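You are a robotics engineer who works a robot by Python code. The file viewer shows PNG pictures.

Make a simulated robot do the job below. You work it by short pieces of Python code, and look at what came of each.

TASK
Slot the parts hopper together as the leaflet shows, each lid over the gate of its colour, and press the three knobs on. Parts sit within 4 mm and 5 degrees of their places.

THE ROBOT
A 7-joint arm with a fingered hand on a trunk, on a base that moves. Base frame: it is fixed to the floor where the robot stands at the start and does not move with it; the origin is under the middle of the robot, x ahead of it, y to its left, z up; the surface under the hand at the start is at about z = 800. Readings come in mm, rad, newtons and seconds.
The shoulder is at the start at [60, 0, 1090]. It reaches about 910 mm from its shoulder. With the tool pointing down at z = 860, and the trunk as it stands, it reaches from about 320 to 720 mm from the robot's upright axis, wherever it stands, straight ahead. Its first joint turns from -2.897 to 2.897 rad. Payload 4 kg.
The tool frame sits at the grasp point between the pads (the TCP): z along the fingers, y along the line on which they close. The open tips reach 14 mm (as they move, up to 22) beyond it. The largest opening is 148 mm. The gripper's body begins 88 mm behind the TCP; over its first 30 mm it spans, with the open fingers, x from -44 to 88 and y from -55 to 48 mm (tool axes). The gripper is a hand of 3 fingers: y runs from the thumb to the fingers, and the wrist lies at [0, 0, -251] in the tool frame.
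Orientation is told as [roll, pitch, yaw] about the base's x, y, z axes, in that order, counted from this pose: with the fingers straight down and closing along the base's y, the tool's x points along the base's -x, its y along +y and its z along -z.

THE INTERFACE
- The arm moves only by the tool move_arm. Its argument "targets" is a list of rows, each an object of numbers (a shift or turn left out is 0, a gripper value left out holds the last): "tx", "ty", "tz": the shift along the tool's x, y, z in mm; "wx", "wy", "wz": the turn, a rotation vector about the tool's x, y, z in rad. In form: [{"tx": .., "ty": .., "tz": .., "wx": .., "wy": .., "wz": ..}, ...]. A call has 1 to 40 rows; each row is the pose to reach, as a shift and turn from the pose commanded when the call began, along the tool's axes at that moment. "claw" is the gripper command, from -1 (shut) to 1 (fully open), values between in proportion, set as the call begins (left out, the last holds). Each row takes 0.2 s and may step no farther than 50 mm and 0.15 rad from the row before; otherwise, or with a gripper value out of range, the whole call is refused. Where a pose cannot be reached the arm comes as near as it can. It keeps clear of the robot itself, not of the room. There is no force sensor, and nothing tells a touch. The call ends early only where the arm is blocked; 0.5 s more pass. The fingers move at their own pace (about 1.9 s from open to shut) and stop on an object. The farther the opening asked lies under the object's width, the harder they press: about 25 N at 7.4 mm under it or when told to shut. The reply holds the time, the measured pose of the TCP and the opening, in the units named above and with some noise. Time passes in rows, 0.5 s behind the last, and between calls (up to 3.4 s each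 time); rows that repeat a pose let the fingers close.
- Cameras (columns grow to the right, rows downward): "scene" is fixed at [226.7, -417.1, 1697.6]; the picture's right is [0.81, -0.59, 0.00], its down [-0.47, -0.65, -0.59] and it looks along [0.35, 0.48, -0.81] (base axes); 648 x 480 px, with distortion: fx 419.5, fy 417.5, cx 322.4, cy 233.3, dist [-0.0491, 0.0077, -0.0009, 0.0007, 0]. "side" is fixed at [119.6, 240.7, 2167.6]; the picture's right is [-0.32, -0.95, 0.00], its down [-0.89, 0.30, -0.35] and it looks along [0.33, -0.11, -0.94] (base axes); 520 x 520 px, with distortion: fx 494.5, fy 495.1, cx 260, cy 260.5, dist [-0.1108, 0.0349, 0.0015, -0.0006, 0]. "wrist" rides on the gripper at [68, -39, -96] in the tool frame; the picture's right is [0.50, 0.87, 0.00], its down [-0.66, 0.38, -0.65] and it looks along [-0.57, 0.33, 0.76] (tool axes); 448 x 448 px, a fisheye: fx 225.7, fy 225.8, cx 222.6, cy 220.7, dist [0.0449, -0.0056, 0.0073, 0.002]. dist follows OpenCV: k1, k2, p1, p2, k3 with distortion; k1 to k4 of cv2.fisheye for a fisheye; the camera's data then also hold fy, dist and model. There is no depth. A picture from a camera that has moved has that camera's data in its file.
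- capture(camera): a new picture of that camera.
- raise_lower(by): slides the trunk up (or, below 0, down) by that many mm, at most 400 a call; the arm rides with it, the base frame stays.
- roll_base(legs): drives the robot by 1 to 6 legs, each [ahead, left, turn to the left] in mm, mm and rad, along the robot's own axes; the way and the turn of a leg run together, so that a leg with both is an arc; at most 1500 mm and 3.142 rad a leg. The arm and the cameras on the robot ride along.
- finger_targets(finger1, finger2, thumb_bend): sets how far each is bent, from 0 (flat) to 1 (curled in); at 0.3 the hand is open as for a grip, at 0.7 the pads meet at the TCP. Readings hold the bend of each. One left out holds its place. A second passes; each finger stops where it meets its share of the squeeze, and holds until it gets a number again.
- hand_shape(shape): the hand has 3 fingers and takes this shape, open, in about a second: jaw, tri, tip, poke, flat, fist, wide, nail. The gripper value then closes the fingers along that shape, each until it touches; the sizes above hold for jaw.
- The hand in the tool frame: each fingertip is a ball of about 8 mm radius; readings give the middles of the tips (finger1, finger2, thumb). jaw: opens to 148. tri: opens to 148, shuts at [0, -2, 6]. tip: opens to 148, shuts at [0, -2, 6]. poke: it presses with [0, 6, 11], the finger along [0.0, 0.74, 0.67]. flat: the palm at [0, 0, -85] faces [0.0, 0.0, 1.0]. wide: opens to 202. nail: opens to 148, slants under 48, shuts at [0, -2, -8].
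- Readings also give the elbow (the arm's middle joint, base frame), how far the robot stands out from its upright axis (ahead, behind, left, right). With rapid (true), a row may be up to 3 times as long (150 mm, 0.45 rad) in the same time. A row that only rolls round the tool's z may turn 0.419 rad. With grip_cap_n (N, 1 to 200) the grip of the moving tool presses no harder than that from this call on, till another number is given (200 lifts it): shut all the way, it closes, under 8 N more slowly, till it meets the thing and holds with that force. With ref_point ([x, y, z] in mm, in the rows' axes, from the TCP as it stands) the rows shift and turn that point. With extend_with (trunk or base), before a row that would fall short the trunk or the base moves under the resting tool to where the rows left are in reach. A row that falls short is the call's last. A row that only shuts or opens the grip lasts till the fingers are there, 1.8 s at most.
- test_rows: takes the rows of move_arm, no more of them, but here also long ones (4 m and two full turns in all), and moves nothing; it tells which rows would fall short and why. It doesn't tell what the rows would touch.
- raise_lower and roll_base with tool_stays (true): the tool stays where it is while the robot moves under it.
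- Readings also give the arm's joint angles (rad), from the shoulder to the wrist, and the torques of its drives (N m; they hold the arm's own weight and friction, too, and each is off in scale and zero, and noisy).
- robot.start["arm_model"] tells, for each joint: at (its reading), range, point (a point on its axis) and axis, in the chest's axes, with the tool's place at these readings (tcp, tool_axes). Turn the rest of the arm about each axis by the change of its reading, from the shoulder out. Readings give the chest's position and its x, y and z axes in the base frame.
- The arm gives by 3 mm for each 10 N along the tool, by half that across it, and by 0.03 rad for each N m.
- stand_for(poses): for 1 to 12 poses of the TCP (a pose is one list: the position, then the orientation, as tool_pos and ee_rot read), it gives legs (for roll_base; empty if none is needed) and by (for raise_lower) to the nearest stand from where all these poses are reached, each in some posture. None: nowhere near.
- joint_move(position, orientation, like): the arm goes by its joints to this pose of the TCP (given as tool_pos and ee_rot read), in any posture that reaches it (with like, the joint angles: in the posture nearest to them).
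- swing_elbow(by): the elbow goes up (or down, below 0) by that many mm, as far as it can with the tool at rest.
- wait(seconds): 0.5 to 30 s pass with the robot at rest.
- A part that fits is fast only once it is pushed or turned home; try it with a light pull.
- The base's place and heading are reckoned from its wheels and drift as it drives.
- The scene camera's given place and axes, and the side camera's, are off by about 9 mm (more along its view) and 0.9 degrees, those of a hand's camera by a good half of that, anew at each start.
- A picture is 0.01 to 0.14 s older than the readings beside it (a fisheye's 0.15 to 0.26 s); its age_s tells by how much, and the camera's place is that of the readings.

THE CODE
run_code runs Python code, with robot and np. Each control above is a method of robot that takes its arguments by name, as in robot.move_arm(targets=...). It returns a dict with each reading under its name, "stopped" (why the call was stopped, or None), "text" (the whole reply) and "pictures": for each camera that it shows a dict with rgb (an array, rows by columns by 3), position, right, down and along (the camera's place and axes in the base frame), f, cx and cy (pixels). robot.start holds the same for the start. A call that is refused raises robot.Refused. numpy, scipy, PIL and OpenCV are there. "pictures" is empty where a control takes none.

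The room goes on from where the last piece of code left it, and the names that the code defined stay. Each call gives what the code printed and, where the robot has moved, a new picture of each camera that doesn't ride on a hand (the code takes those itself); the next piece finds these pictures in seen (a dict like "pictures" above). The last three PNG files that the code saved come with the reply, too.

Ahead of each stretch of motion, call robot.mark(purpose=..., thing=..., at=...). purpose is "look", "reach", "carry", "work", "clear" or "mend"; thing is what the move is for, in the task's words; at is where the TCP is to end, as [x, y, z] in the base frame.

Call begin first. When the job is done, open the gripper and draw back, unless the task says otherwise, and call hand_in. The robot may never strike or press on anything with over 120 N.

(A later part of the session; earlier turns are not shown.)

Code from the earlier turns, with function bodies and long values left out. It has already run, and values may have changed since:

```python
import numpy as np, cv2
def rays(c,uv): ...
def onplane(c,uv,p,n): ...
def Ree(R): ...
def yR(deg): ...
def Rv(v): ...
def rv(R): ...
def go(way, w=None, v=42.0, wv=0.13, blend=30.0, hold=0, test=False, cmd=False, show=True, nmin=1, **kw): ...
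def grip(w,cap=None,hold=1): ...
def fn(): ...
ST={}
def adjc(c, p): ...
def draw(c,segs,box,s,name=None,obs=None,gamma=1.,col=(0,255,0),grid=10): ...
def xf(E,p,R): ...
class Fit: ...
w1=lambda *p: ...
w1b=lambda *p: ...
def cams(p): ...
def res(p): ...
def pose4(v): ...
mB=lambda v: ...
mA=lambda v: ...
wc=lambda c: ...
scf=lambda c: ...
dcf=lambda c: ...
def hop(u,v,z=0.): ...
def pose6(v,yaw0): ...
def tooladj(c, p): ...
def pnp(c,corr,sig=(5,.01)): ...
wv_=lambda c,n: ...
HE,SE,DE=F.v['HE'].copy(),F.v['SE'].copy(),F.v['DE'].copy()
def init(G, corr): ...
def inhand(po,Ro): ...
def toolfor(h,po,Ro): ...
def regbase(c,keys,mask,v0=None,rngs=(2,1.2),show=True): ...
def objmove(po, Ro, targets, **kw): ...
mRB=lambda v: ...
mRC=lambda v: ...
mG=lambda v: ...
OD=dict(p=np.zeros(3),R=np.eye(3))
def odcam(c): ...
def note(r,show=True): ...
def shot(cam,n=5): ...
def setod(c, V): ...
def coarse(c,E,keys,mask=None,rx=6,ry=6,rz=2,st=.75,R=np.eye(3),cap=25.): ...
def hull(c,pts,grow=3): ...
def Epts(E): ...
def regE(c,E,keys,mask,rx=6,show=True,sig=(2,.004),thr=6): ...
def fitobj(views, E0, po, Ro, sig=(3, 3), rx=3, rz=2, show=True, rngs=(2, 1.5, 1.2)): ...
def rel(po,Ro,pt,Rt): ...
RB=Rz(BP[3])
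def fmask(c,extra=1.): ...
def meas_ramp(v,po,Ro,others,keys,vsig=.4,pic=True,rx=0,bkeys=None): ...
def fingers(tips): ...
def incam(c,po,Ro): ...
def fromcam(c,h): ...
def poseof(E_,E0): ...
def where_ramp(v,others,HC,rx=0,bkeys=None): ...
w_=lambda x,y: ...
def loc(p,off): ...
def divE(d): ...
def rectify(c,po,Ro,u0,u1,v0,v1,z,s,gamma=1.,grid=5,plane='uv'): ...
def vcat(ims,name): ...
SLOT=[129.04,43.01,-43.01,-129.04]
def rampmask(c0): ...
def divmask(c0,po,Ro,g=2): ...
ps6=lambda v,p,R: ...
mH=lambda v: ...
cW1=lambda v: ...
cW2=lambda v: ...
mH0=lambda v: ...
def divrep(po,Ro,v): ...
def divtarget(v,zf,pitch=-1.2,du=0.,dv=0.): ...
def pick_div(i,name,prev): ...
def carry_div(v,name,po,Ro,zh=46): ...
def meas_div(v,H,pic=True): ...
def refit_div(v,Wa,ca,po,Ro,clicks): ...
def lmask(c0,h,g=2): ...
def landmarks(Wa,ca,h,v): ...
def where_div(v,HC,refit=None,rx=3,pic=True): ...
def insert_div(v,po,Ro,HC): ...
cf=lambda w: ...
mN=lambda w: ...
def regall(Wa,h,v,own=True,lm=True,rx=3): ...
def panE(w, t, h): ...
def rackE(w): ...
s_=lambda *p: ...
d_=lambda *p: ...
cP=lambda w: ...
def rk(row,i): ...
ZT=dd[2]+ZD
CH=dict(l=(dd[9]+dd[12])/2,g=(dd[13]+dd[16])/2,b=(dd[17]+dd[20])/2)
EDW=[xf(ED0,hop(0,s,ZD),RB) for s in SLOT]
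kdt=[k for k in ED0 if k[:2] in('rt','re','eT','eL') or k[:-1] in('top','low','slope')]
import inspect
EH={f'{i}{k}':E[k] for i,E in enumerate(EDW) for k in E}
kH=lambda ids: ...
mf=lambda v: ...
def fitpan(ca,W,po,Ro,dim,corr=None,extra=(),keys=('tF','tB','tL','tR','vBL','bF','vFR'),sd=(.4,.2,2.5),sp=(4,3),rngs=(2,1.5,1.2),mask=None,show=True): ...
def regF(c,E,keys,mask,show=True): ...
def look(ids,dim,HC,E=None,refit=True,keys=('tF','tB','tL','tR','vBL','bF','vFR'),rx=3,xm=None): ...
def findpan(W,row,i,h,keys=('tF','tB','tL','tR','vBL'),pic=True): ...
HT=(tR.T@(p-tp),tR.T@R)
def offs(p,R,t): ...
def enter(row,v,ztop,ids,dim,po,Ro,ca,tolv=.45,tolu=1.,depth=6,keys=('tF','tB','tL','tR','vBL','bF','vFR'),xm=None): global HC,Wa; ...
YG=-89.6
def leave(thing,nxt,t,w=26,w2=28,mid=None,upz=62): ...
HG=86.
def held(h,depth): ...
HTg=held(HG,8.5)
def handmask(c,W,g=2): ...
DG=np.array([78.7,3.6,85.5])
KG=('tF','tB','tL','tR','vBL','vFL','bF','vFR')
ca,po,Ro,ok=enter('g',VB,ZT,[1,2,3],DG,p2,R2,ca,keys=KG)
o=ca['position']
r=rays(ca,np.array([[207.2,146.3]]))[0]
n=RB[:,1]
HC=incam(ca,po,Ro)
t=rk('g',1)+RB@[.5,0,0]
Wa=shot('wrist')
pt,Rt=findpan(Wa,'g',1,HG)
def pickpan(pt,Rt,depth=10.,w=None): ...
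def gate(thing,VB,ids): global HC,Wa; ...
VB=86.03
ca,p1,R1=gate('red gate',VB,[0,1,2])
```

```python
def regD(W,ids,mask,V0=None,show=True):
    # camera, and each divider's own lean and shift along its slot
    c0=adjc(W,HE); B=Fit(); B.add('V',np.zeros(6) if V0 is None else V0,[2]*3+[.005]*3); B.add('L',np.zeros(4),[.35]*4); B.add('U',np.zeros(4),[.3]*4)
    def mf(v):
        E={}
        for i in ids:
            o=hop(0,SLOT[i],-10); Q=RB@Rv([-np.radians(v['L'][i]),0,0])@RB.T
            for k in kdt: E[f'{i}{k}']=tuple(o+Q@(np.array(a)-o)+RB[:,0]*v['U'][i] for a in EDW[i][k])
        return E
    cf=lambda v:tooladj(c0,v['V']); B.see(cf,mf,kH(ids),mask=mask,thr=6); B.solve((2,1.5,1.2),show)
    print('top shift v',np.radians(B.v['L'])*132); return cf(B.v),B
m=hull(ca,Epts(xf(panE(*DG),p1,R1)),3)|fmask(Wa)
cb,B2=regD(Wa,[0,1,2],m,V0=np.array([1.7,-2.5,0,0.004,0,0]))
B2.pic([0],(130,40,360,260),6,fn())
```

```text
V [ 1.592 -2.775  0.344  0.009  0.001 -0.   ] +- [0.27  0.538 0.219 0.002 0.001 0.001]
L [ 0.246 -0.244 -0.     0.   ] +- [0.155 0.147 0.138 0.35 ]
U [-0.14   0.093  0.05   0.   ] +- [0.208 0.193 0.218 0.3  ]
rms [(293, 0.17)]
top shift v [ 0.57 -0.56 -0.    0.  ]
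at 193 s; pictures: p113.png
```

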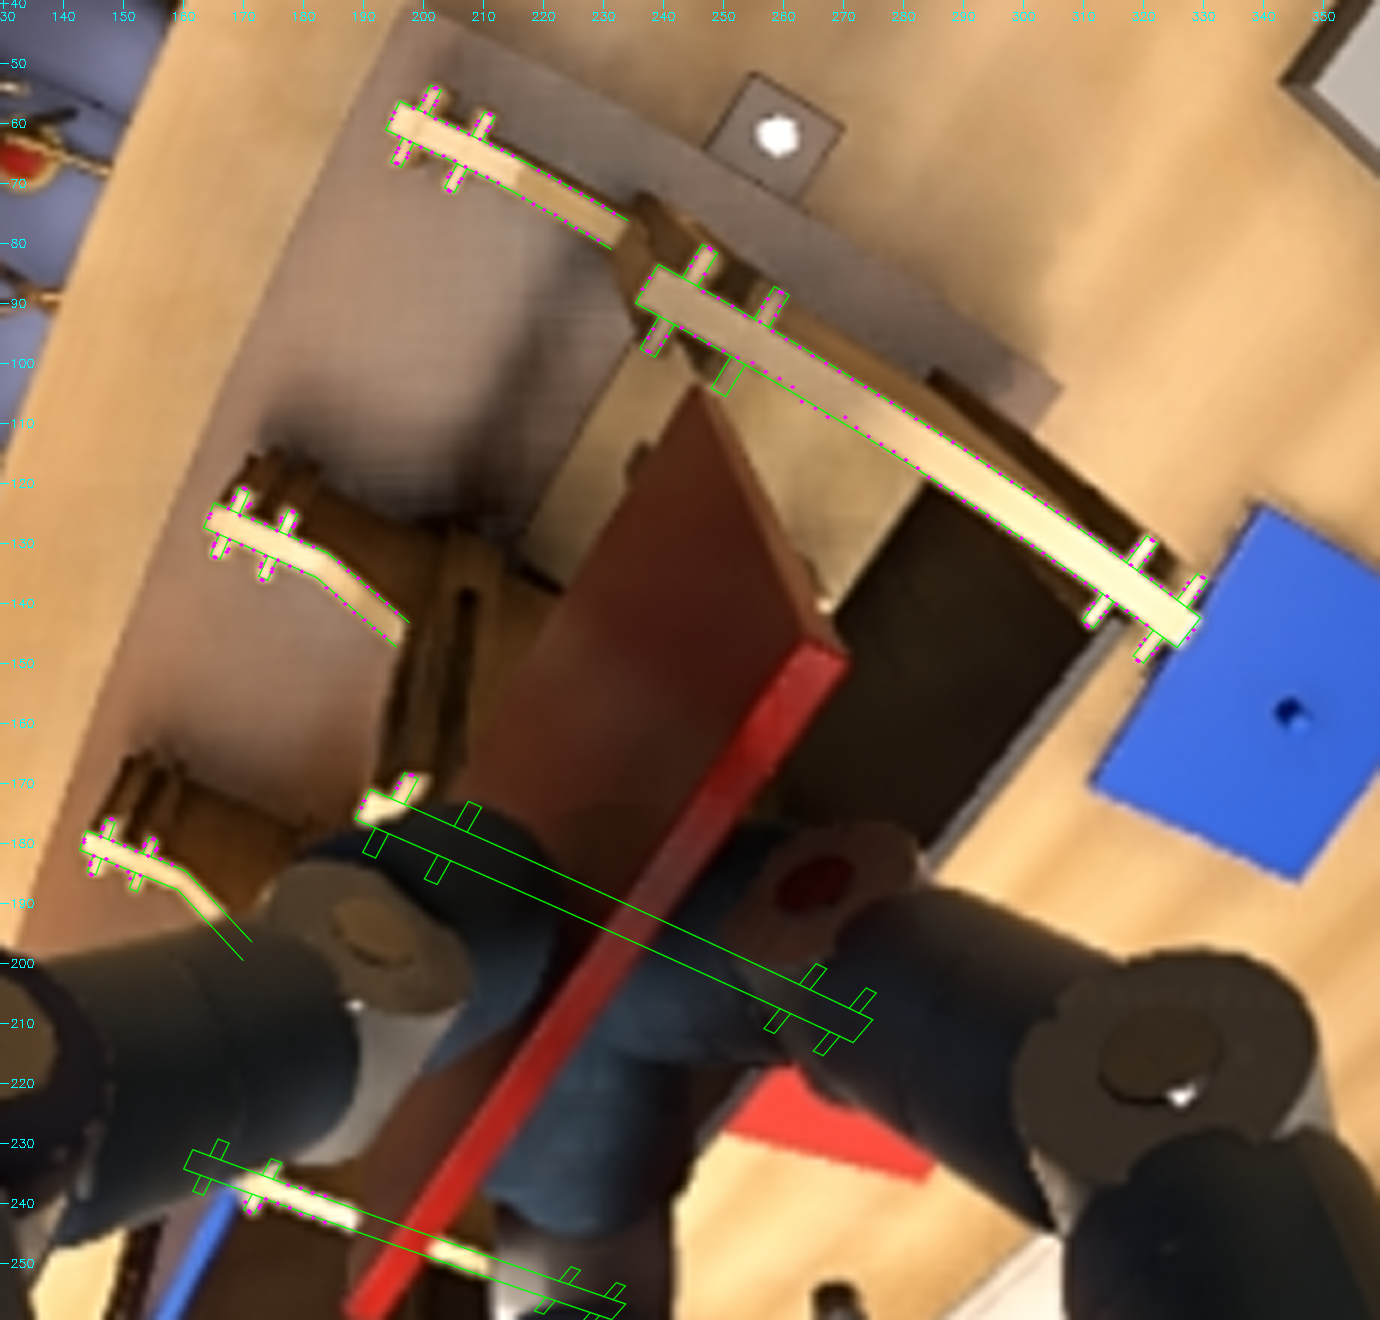

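```python
def look(ids,dim,HC,E=None,refit=True,keys=('tF','tB','tL','tR','vBL','bF','vFR'),rx=3,xm=None):
    global LEAN
    W=shot('wrist'); c0=adjc(W,HE); p,R=fromcam(c0,HC); m=hull(c0,Epts(xf(panE(*dim),p,R)),3)|fmask(W)
    if xm is not None: m=m|xm(c0)
    V0=np.r_[-coarse(c0,EH,kH(ids),m,rx+1,rx+1),0,0,0]
    ca,B=regD(W,ids,m,V0,show=False); print('V',B.v['V']); LEAN=np.radians(B.v['L'])*132; p,R=fromcam(ca,HC); G=None
    if refit: p,R,G=fitpan(ca,W,p,R,dim,keys=keys,sd=(.02,.05,.02),sp=(1,1),rngs=(1.5,1.2))
    return W,ca,p,R,B,G
def enter(row,v,ztop,ids,dim,po,Ro,ca,tolv=.45,tolu=1.,depth=6,keys=('tF','tB','tL','tR','vBL','bF','vFR'),xm=None):
    global HC,Wa
    b=int(round(1-v/86.03)); tgt=lambda:hop(CH[row],v+(LEAN[b]+LEAN[b+1])/2*(ztop+10)/132,ztop)
    HC=incam(ca,po,Ro); t=tgt()
    objmove(po,Ro,[(t+[0,0,2.5],RB)],v=6,hold=2)
    Wa,ca,po,Ro,B,G=look(ids,dim,HC,keys=keys,xm=xm); t=tgt(); rel(po,Ro,t,RB); d,a=offs(po,Ro,t)
    if abs(d[1])>tolv+.4 or abs(d[0])>tolu+.5 or np.abs(a).max()>.7 or d[2]<1: print('not entered'); return ca,po,Ro,False
    HC=incam(ca,po,Ro)
    objmove(po,Ro,[(t+[0,0,1.5],RB),(t-[0,0,depth],RB)],v=3,hold=1,blend=1)
    Wa,ca,po,Ro,B,G=look(ids,dim,HC,keys=keys,xm=xm); rel(po,Ro,tgt(),RB); return ca,po,Ro,True
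def gatein(thing,VB,ids,ca,p1,R1):
    global HC,Wa
    ca,po,Ro,ok=enter('g',VB,ZT,ids,DG,p1,R1,ca,keys=KG)
    d,a=offs(po,Ro,hop(CH['g'],VB,ZT))
    if ok and d[2]<-4.5 and np.abs(a).max()<.8 and np.abs(d[:2]).max()<1.4:
        robot.mark(purpose='work',thing=thing,at=[float(x) for x in hop(CH['g'],VB,108)])
        HC=incam(ca,po,Ro); objmove(po,Ro,[(hop(CH['g'],VB,32.),RB)],v=12,hold=1); b=int(round(1-VB/86.03))
        Wa,ca,po,Ro,B,G=look([b,b+1],DG,HC,keys=('tF','tB','tL','tR'))
        rel(po,Ro,hop(CH['g'],VB,0),RB); print('rigid',fromcam(ca,HC)[0]-po)
    draw(ca,[EH[k] for k in kH(ids)]+list(xf(panE(*DG),po,Ro).values()),(150,70,380,310),5,fn(),gamma=.7)
    return ca,po,Ro
LEAN=np.radians(B2.v['L'])*132
p1,R1=fromcam(cb,incam(ca,p1,R1)); ca=cb; rel(p1,R1,hop(CH['g'],VB,ZT),RB)
ca,po,Ro=gatein('red gate',VB,[0,1,2],ca,p1,R1)
```

```text
off target: uvz [ 0.67 -2.58 12.13] deg [-0.04 -0.35 -0.46]
t 193.8 p [ 429.26  189.47 1026.54] rpy [ -0.35  -0.4  -89.67] w 3.5 tips [[5.2, 4.0, 3.8], [-5.3, 5.4, 5.4], [0.3, -9.1, 4.9]] 
  q [-1.042, 0.304, -0.459, 2.016, 0.173, 0.867, 0.48] tq [-0.17, -12.24, -1.55, -5.68, -0.03, 0.03, 0.0] base [58.3, -47.2, -0.001] chest z 1149.0  
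top shift v [ 0.96 -0.52 -0.08 -0.  ]
V [ 1.58 -2.19 -0.26  0.01  0.    0.  ]
P [ 0.114 -0.059 -0.004 -0.066 -0.081 -0.025] +- [0.079 0.154 0.233 0.129 0.055 0.077]
d [78.7   3.58 85.5 ] +- [0.02  0.041 0.02 ]
rms [(116, 0.17)]
   off target: uvz [-0.4  -0.17  2.23] deg [-0.63 -0.08 -0.05]
t 195.4 p [ 428.71  188.71 1017.24] rpy [ -0.45   0.39 -89.65] w 3.5 tips [[5.2, 4.0, 3.8], [-5.3, 5.4, 5.4], [0.3, -9.1, 4.9]] 
  q [-1.026, 0.312, -0.45, 2.033, 0.194, 0.838, 0.457] tq [0.42, -11.43, -1.17, -5.63, 0.04, 0.03, 0.0] base [58.3, -47.2, -0.001] chest z 1149.0  
top shift v [ 0.66 -0.59  0.13 -0.  ]
V [ 2.04 -2.45  1.08  0.01  0.    0.  ]
P [ 0.018  0.054 -0.02   0.108 -0.001  0.018] +- [0.078 0.158 0.235 0.128 0.055 0.076]
d [78.7    3.586 85.5  ] +- [0.02 0.04 0.02]
rms [(119, 0.26)]
   off target: uvz [-0.54  0.08 -5.74] deg [ 0.27 -0.05 -0.01]
t 197.7 p [430.42 188.59 936.64] rpy [ -0.41   0.33 -89.54] w 3.9 tips [[5.2, 4.0, 3.8], [-5.3, 5.4, 5.4], [0.3, -9.1, 4.9]] 
  q [-0.969, 0.49, -0.394, 2.091, 0.333, 0.621, 0.335] tq [0.56, -10.06, -1.06, -2.48, 0.06, -0.25, -0.01] base [58.3, -47.2, -0.001] chest z 1150.7  
top shift v [ 0.68 -0.43 -0.    0.  ]
V [ 1.03 -1.32  0.83  0.    0.   -0.  ]
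P [ 0.143 -0.064  0.483 -0.401  0.018 -0.143] +- [0.826 0.768 0.454 0.413 0.554 0.178]
d [78.7    3.619 85.5  ] +- [0.02  0.043 0.02 ]
rms [(38, 0.22)]
   off target: uvz [ 0.35  0.83 36.01] deg [-0.29 -0.06 -0.16]
rigid [-0.14  0.06 -0.48]
at 198 s; pictures: scene, side, p114.png
```

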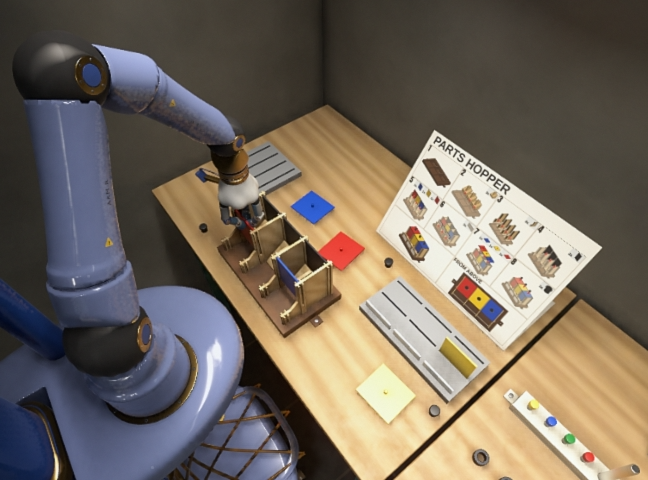

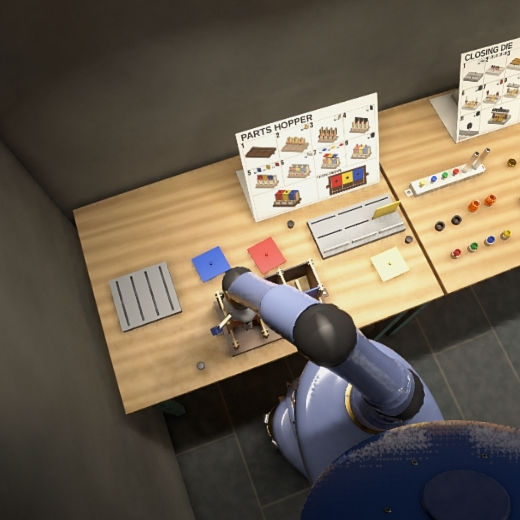

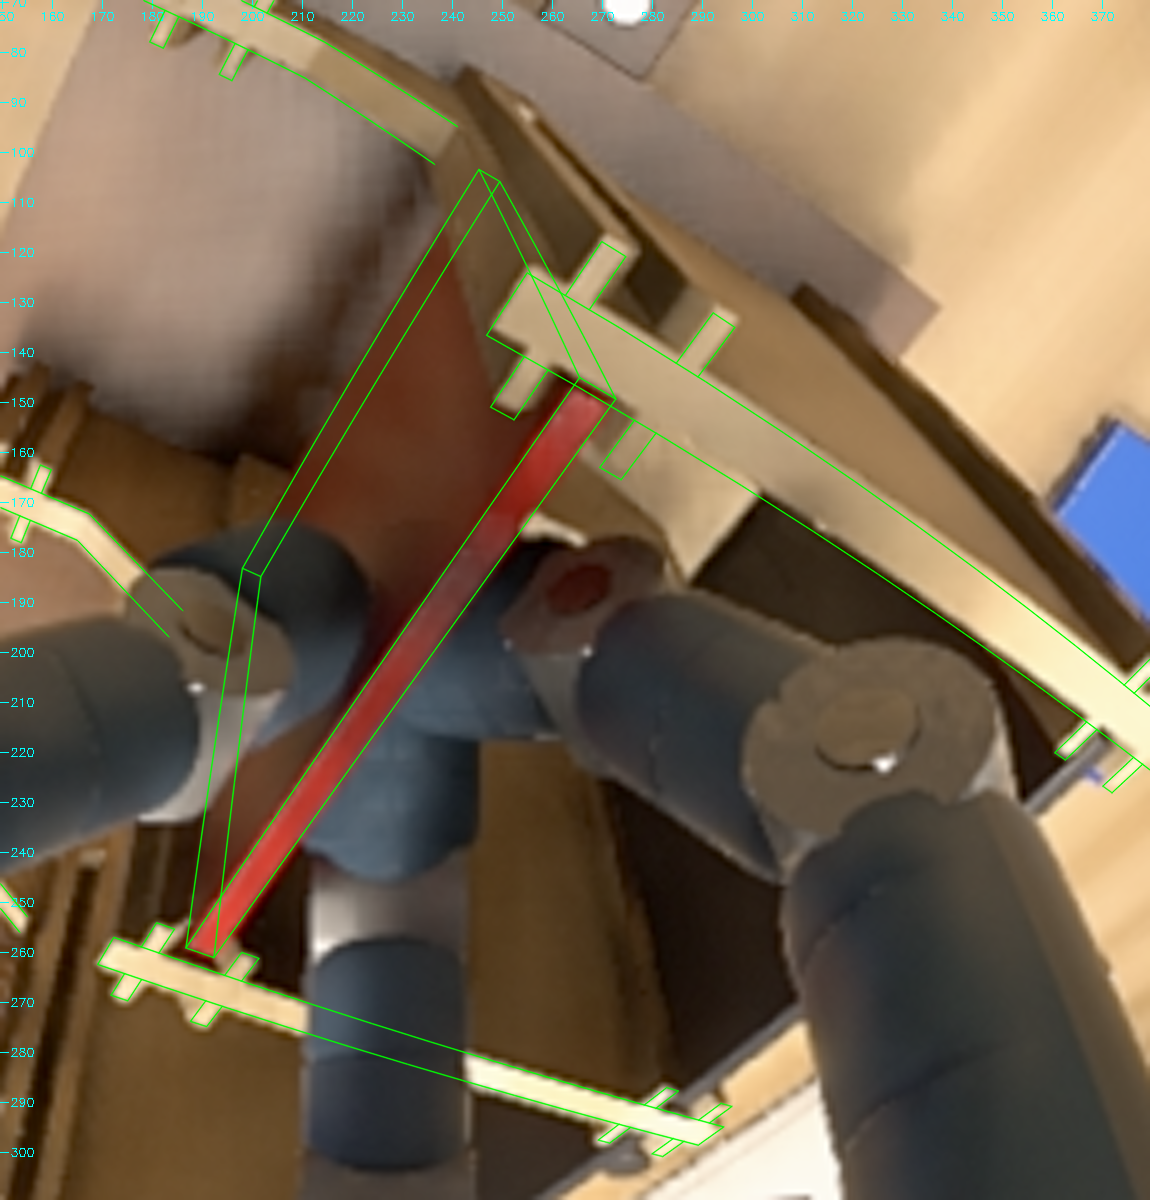

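```python
t=rk('g',2)+RB@[.5,0,0]
leave('red gate','yellow gate',t,w=20,mid=t+[-30,90,85],upz=68)
Wa=shot('wrist'); pt,Rt=findpan(Wa,'g',2,HG); print(pt,ST['p'],ST['cp'])
```

```text
t 199.0 p [429.57 188.38 933.12] rpy [ -0.49   0.3  -89.63] w 19.8 tips [[15.6, 9.2, 6.2], [-15.0, 8.9, 6.3], [0.1, -18.3, 5.8]] 
  q [-0.967, 0.497, -0.391, 2.093, 0.337, 0.616, 0.332] tq [-0.09, -13.57, -1.8, -4.57, 0.0, 0.03, 0.01] base [58.3, -47.1, -0.001] chest z 1150.4  
t 202.9 p [ 619.91 -316.78  919.67] rpy [ -0.48   0.   -89.34] w 19.8 tips [[15.6, 9.2, 6.2], [-15.0, 8.9, 6.3], [0.1, -18.3, 5.8]] 
  q [0.22, 0.965, -0.48, 1.271, 0.457, 1.018, -0.773] tq [-0.32, -20.6, -3.14, -5.4, 0.01, 0.08, -0.02] base [58.3, -47.1, -0.001] chest z 1149.0  
P [-2.525  0.927  0.643 -0.08  -0.179  0.152] +- [0.127 0.186 0.47  0.268 0.448 0.121]
rms [(76, 0.16)]
[ 615.28 -317.67  893.99] [ 619.91 -316.78  919.67] [ 618.33 -318.51  919.35]
at 203 s; pictures: scene, side, p115.png
```

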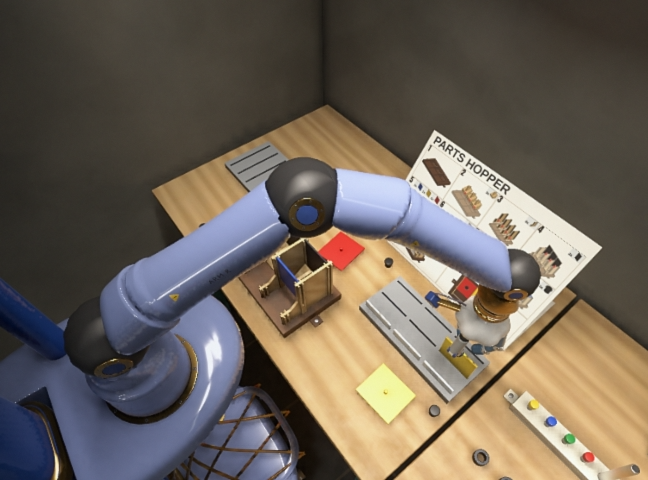

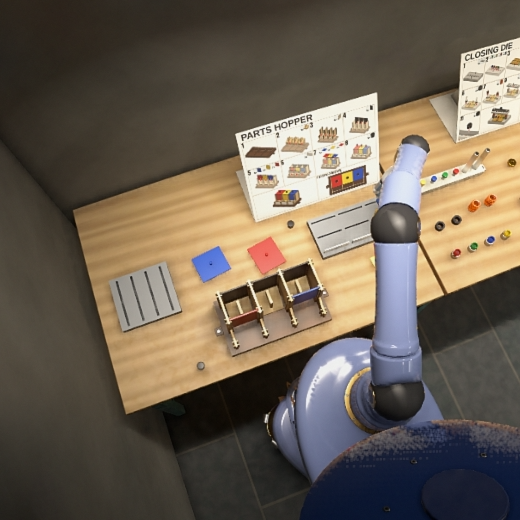

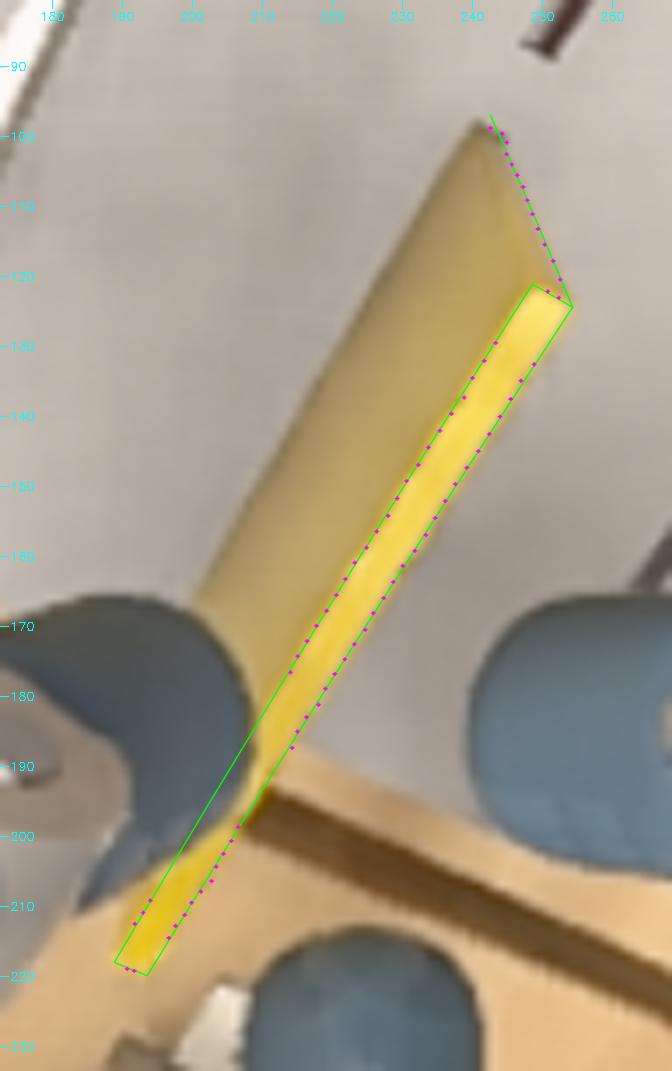

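```python
VB=0.
ca,p1,R1=gate('yellow gate',VB,[0,1,2,3])
```

```text
t 204.2 p [ 619.55 -318.51  885.83] rpy [  0.29   0.06 -89.96] w 26.1 tips [[19.4, 10.7, 5.6], [-17.2, 11.3, 6.0], [-0.6, -22.0, 6.1]] 
  q [0.237, 1.012, -0.452, 1.29, 0.48, 0.941, -0.787] tq [0.25, -20.7, -3.03, -5.28, 0.05, 0.01, -0.02] base [58.3, -47.1, -0.001] chest z 1149.0  
t 205.5 p [ 619.34 -318.63  886.04] rpy [  0.28   0.05 -89.97] w 2.1 tips [[7.0, 4.7, 5.4], [-6.5, 5.3, 6.2], [0.0, -10.4, 7.0]] 
  q [0.237, 1.011, -0.452, 1.292, 0.48, 0.941, -0.787] tq [-0.06, -20.2, -2.87, -5.72, 0.02, 0.0, 0.03] base [58.3, -47.2, -0.001] chest z 1149.0  
t 210.0 p [ 432.12  103.21 1033.66] rpy [ -0.25  -0.53 -90.04] w 2.1 tips [[6.3, 3.3, 5.1], [-4.6, 5.3, 5.0], [0.0, -8.9, 6.7]] 
  q [-0.857, 0.173, -0.447, 2.159, 0.093, 0.836, 0.353] tq [0.66, -9.24, -0.82, -5.84, 0.02, 0.05, 0.01] base [58.3, -47.1, -0.001] chest z 1148.8  
top shift v [ 0.11 -0.06 -0.77  0.27]
V [ 1.46 -1.2  -0.32  0.    0.    0.  ]
P [-0.213 -0.531 -1.085 -1.112  0.136  1.292] +- [0.079 0.159 0.243 0.132 0.053 0.078]
d [78.7  3.6 85.5] +- [0.02  0.041 0.02 ]
rms [(114, 0.23)]
   off target: uvz [-0.43  0.42  7.52] deg [-1.1   0.23  1.2 ]
at 210 s; pictures: scene, side, p116.png
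```

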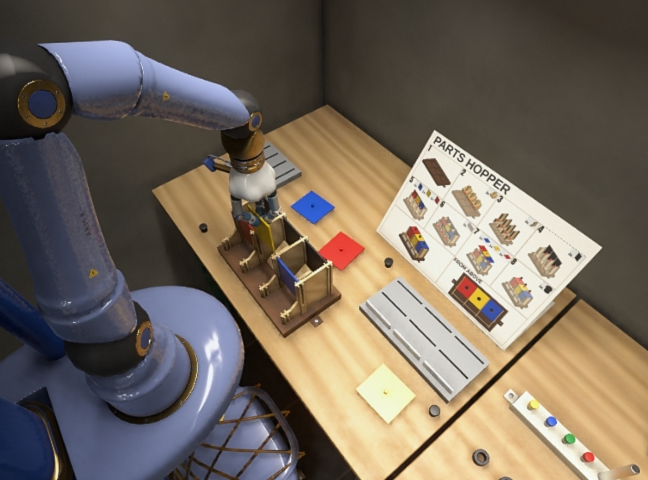

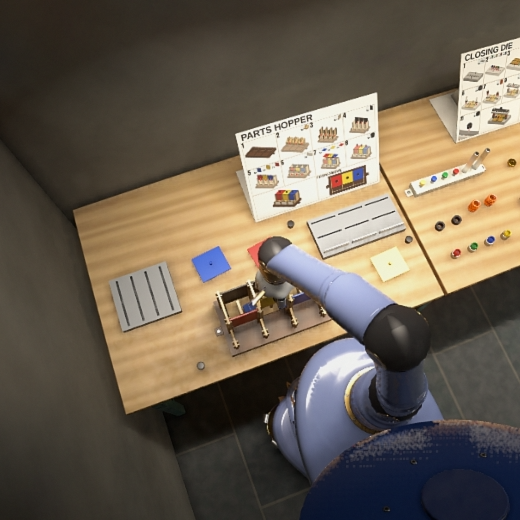

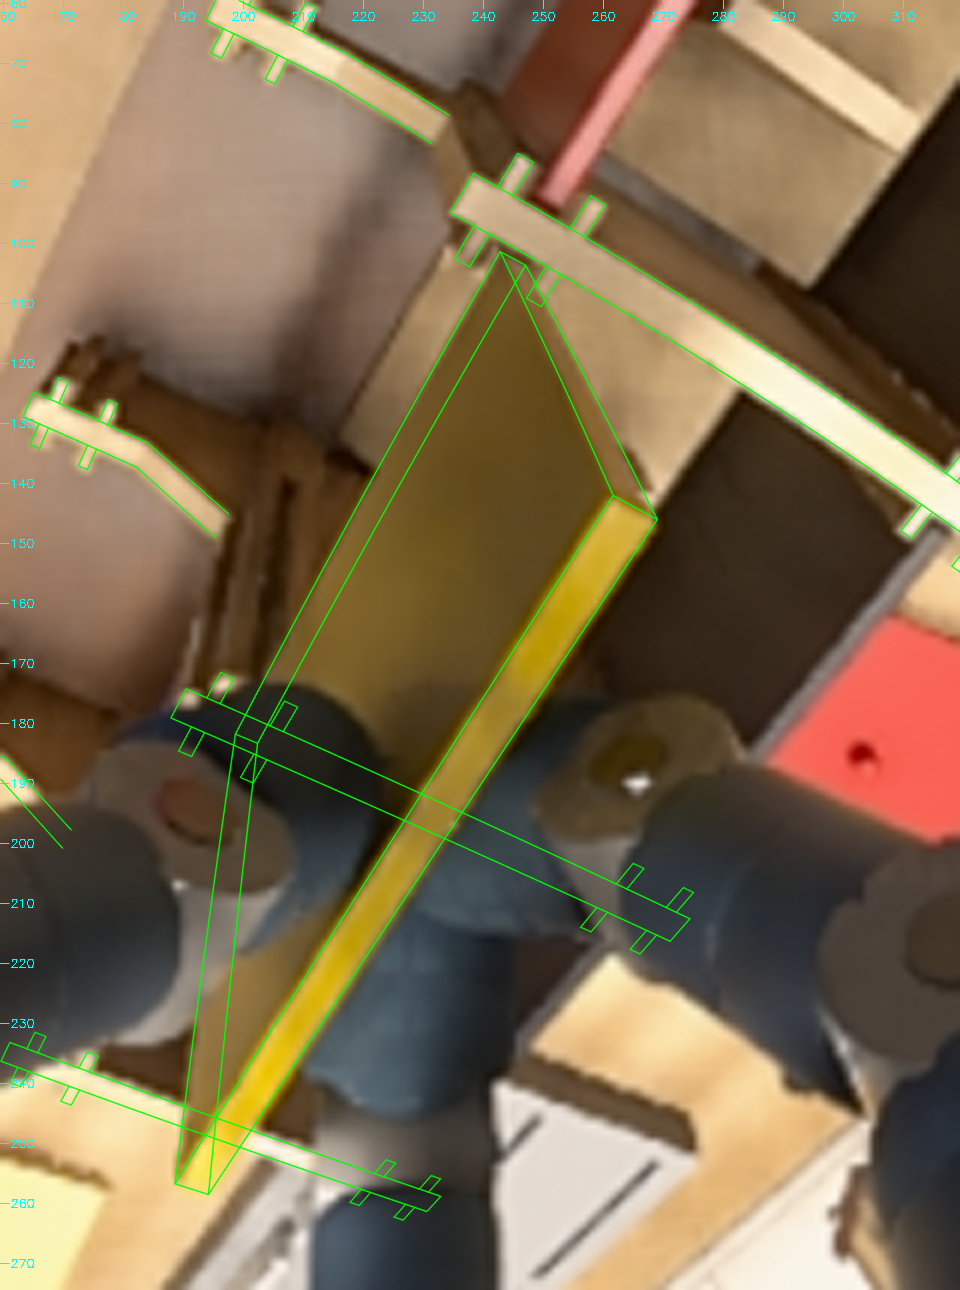

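```python
ca,po,Ro=gatein('yellow gate',VB,[0,1,2,3],ca,p1,R1)
```

```text
t 210.7 p [ 431.47  100.72 1028.41] rpy [  0.     0.59 -91.03] w 2.1 tips [[6.3, 3.3, 5.1], [-3.5, 5.2, 4.6], [0.0, -8.9, 6.7]] 
  q [-0.841, 0.171, -0.449, 2.18, 0.117, 0.808, 0.335] tq [-0.06, -9.88, -0.78, -5.43, -0.03, 0.07, 0.04] base [58.3, -47.1, -0.001] chest z 1148.8  
top shift v [ 0.28  0.07 -0.86  0.08]
V [ 2.09 -0.85  0.59  0.    0.   -0.  ]
P [ 0.017  0.025 -0.171 -0.041 -0.047  0.964] +- [0.076 0.15  0.24  0.126 0.053 0.077]
d [78.7    3.619 85.5  ] +- [0.02  0.041 0.02 ]
rms [(116, 0.22)]
   off target: uvz [-0.14  0.16  3.01] deg [-0.07 -0.08  1.14]
not entered
at 211 s; pictures: scene, side, p117.png
```

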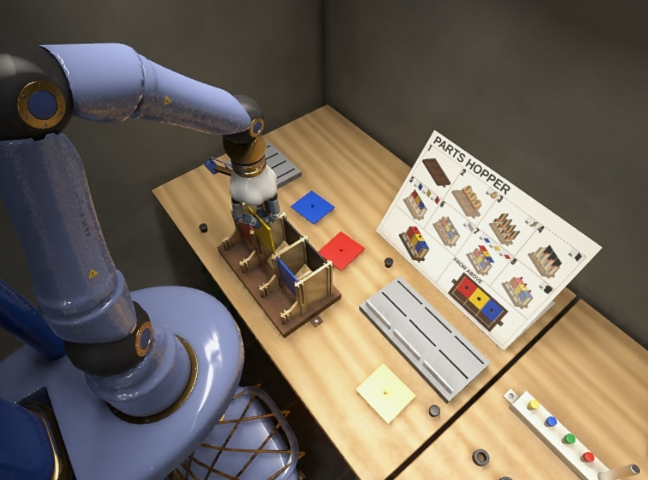

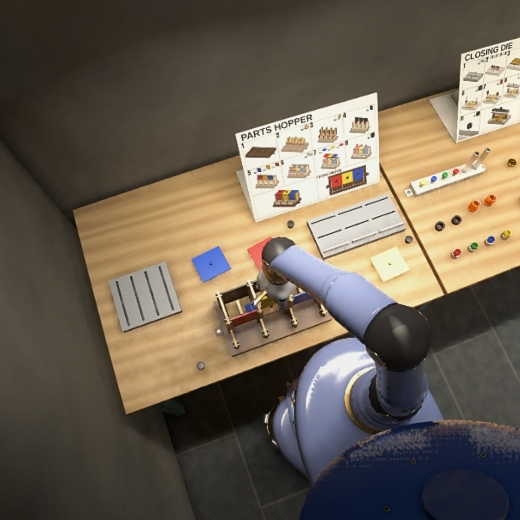

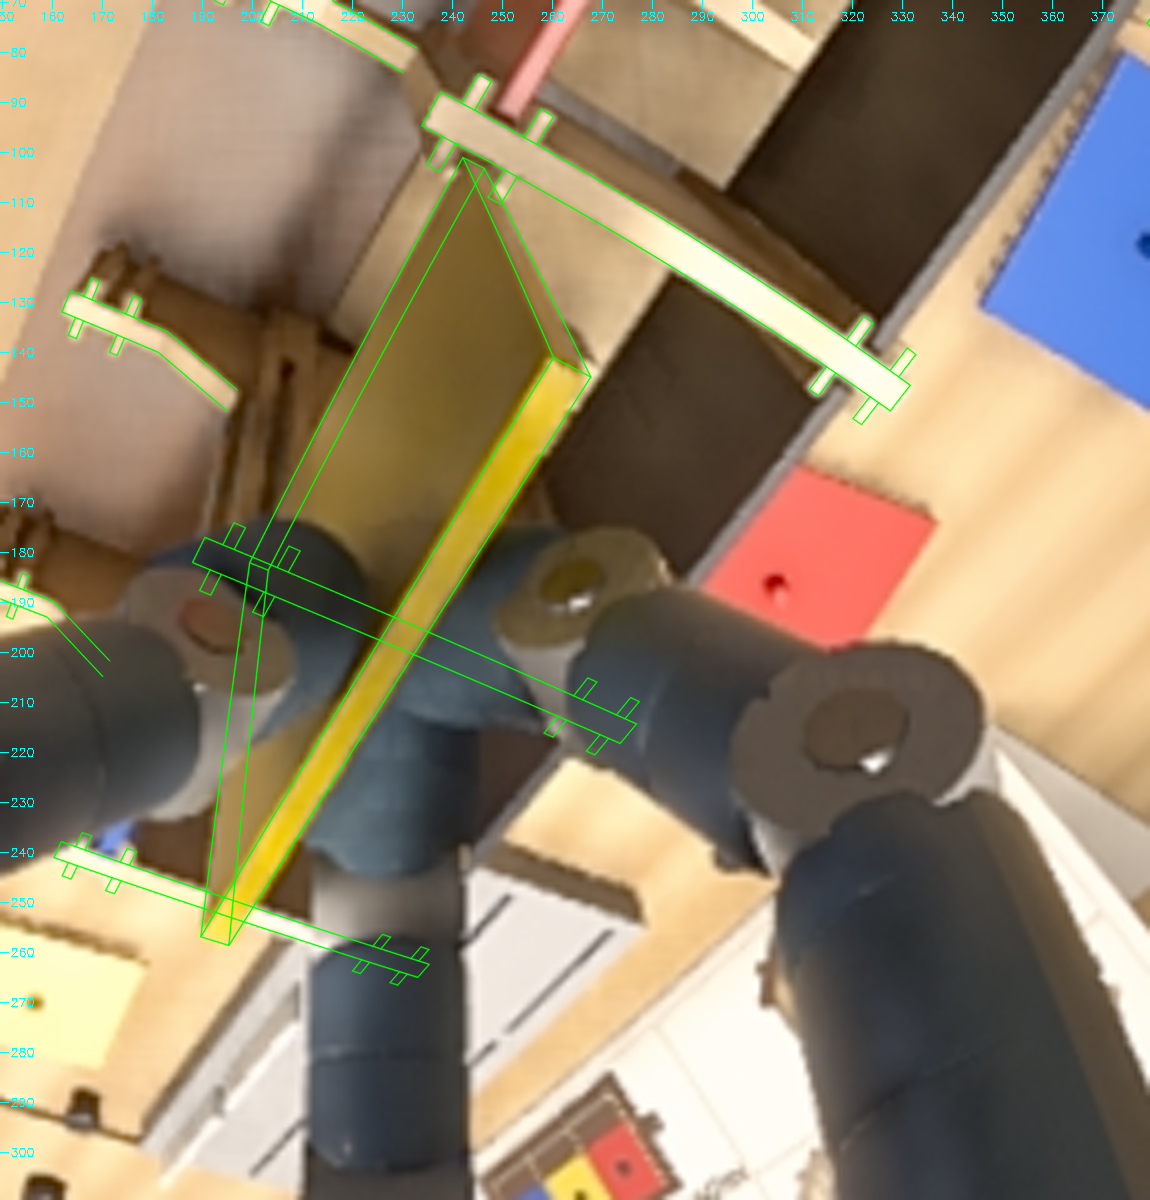

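```python
b=1; t=hop(CH['g'],(LEAN[1]+LEAN[2])/2,ZT); HC=incam(ca,po,Ro)
objmove(po,Ro,[(t+[0,0,1.8],RB),(t-[0,0,6],RB)],v=3,hold=1,blend=1)
Wa,ca,po,Ro,B,G=look([0,1,2,3],DG,HC,keys=KG); rel(po,Ro,t,RB); d,a=offs(po,Ro,t)
if d[2]<-4.5 and np.abs(a[:2]).max()<.8 and abs(a[2])<1.2 and np.abs(d[:2]).max()<1.4:
    robot.mark(purpose='work',thing='yellow gate',at=[float(x) for x in hop(CH['g'],VB,108)])
    HC=incam(ca,po,Ro); objmove(po,Ro,[(hop(CH['g'],-.2,32.),RB)],v=12,hold=1)
    Wa,ca,po,Ro,B,G=look([b,b+1],DG,HC,keys=('tF','tB','tL','tR'))
    rel(po,Ro,hop(CH['g'],VB,0),RB); print('rigid',fromcam(ca,HC)[0]-po)
draw(ca,[EH[k] for k in kH([1,2])]+list(xf(panE(*DG),po,Ro).values()),(150,70,380,310),5,fn(),gamma=.7)
```

```text
t 212.4 p [ 432.43  100.8  1018.76] rpy [ -0.09   0.66 -92.04] w 2.1 tips [[6.3, 3.3, 5.1], [-3.5, 5.2, 4.6], [0.0, -8.9, 6.7]] 
  q [-0.836, 0.194, -0.445, 2.19, 0.133, 0.777, 0.339] tq [0.04, -10.02, -1.05, -5.48, -0.02, 0.07, 0.01] base [58.3, -47.2, -0.001] chest z 1148.8  
top shift v [ 0.13 -0.06 -0.97  0.67]
V [ 1.22 -1.17 -0.1   0.    0.   -0.  ]
P [-0.149 -0.13  -0.186 -0.178  0.086  0.642] +- [0.076 0.194 0.253 0.147 0.053 0.082]
d [78.7    3.604 85.5  ] +- [0.02  0.042 0.02 ]
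rms [(112, 0.28)]
   off target: uvz [-0.27 -0.07 -7.51] deg [-0.17  0.07  0.78]
t 214.9 p [432.01 101.19 938.9 ] rpy [  0.06   0.89 -92.96] w 2.9 tips [[5.6, 2.9, 4.9], [-3.5, 5.2, 4.6], [0.0, -9.0, 4.0]] 
  q [-0.744, 0.384, -0.36, 2.257, 0.286, 0.536, 0.213] tq [0.07, -9.01, -0.7, -2.5, 0.0, 0.09, 0.03] base [58.3, -47.2, -0.001] chest z 1148.9  
top shift v [ 0.   -0.34  0.08  0.  ]
V [ 2.05 -2.2  -0.03  0.    0.    0.  ]
P [ 0.144 -0.037  0.489  0.023 -0.114  1.042] +- [0.83  0.768 0.471 0.407 0.555 0.16 ]
d [78.7    3.637 85.5  ] +- [0.02  0.044 0.02 ]
rms [(34, 0.15)]
   off target: uvz [ 0.52 -0.7  35.32] deg [ 0.16 -0.21  0.98]
rigid [-0.14  0.03 -0.49]
at 215 s; pictures: scene, side, p118.png
```

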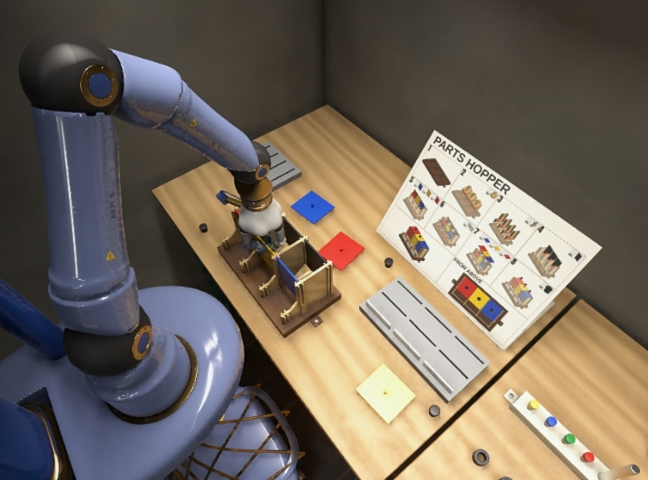

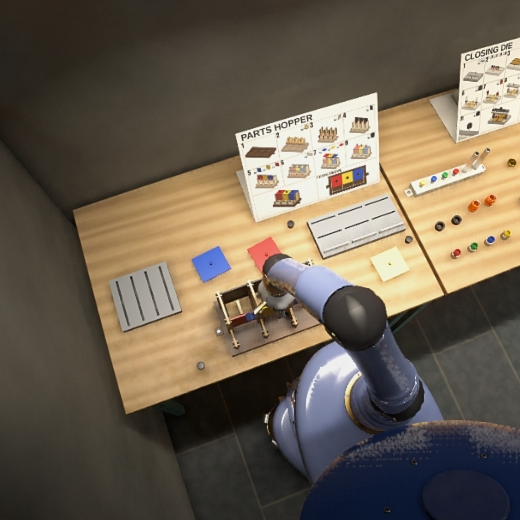

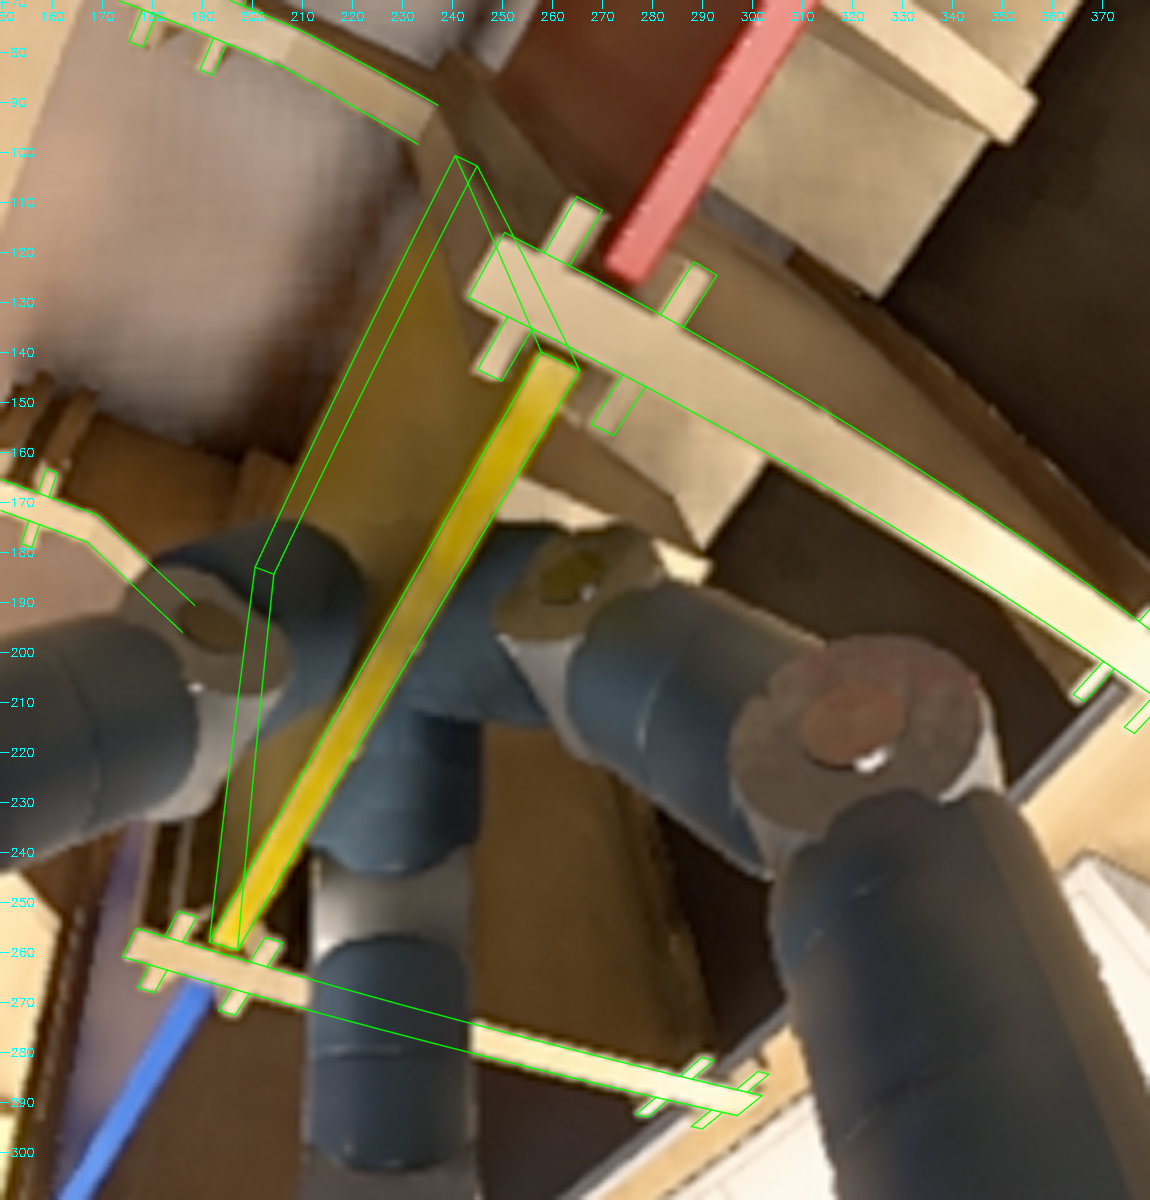

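```python
HL=35.5; t=rk('l',0)+RB@[.5,0,0]; print(t)
robot.mark(purpose='clear',thing='yellow gate',at=[float(x) for x in ST['p']+[0,0,50]])
grip(20); p=ST['p'].copy(); leg=np.array([-58.,27.,0])
robot.mark(purpose='reach',thing='first lip',at=[float(x) for x in t+[0,0,-2]])
h=t-leg+[0,0,34]
go([(p+[0,0,66],ST['R']),(np.r_[h[:2]+[-45,60],990],yR(YG)),(h,yR(YG))],v=42,blend=35)
print(OD)
r=robot.roll_base(legs=[[-58.,27.,0.]]); note(r); print(r['text'][:300])
```

```text
[ 563.5  -139.7   842.29]
t 216.3 p [431.79 101.35 936.49] rpy [ -0.15   0.69 -92.99] w 20.6 tips [[16.0, 8.7, 6.6], [-16.5, 9.0, 6.8], [0.4, -17.9, 5.9]] 
  q [-0.742, 0.389, -0.358, 2.257, 0.288, 0.531, 0.211] tq [0.18, -10.76, -1.01, -4.42, 0.05, -0.01, 0.05] base [58.3, -47.1, -0.001] chest z 1148.8  
t 219.4 p [ 622.06 -168.93  875.21] rpy [ -0.06   0.04 -89.66] w 20.0 tips [[16.0, 8.7, 6.6], [-16.5, 9.0, 6.8], [0.4, -17.9, 5.9]] 
  q [-0.009, 0.89, -0.363, 1.557, 0.41, 0.771, -0.536] tq [-0.19, -19.28, -2.11, -4.85, 0.07, 0.05, -0.02] base [58.3, -47.2, -0.001] chest z 1148.6  
{'p': array([-3.06,  1.37,  0.  ]), 'R': array([[ 1.,  0.,  0.],
       [-0.,  1.,  0.],
       [ 0.,  0.,  1.]])}
t 220.7 p [ 564.74 -141.01  875.96] rpy [  0.15   0.12 -89.74] w 20.0 tips [[16.0, 8.7, 6.6], [-16.5, 9.0, 6.8], [0.4, -17.9, 5.9]] 
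  q [-0.009, 0.888, -0.363, 1.559, 0.41, 0.77, -0.536] tq [0.26, -18.79, -2.61, -4.84, 0.01, 0.01, 0.0] base [-0.4, -18.8, 0.002] chest z 1148.7  
clock: 220.7
tool_pos: [567.2, -143.9, 874.9]
ee_rot: [0.001, 0.001, -1.566]
grip_width: 20.0
shape: jaw
bend: [0.65, 0.64, 0.65]
fingertips: [[16.0, 8.7, 6.6], [-16.5, 9.0, 6.8], [0.4, -17.9, 5.9]]
joint angles: [-0.009, 0.888, -0.363, 1.559, 0.41, 0.77, -0.536]
joint torques: [0.26, -18.79, -2.61,
at 221 s; pictures: scene, side
```

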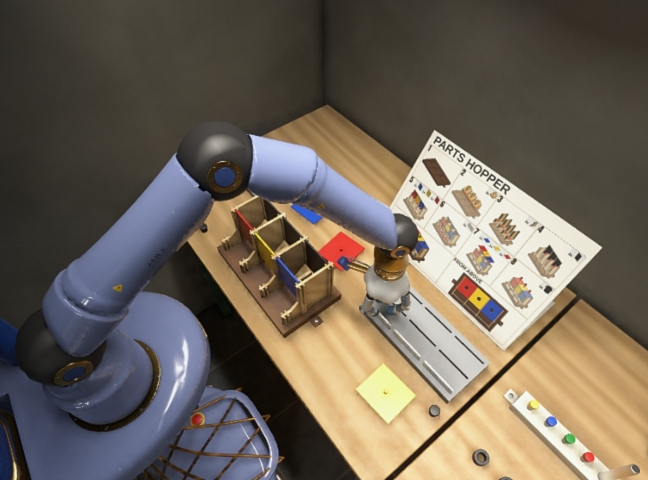

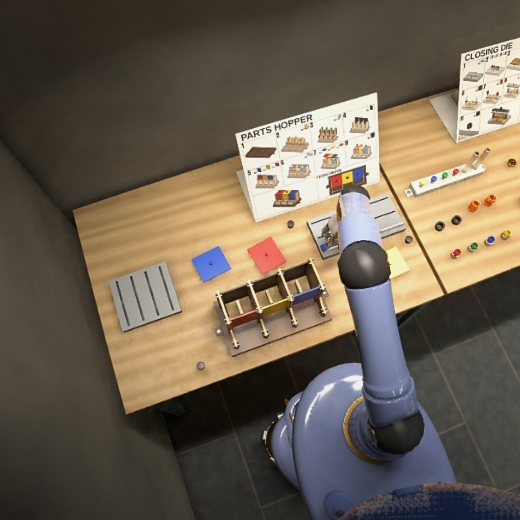

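```python
ST['cp']=ST['p'].copy(); ST['cR']=ST['R'].copy()
Wa=shot('wrist'); c0=adjc(Wa,HE)
pt,Rt=findpan(Wa,'l',0,18,keys=('tF','tB','tL','tR')); print(pt,np.degrees(rv(Rt)),ST['p'])
segs=list(xf(panE(78.8,3.7,18),pt-[0,0,18],Rt).values())
for i in (1,2): segs+=list(xf(panE(78.8,3.7,18),rk('l',i)-rk('l',0)+pt-[0,0,18],Rt).values())
draw(c0,segs,(0,0,448,448),3,fn())
```

```text
P [-1.525  1.741  0.884  0.025 -0.499 -0.008] +- [0.248 0.222 0.932 0.298 0.981 0.158]
rms [(56, 0.17)]
[ 561.43 -138.02  843.18] [ 0.03 -0.5   1.6 ] [ 564.74 -141.01  875.96]
at 221 s; pictures: p119.png, p120.png
```

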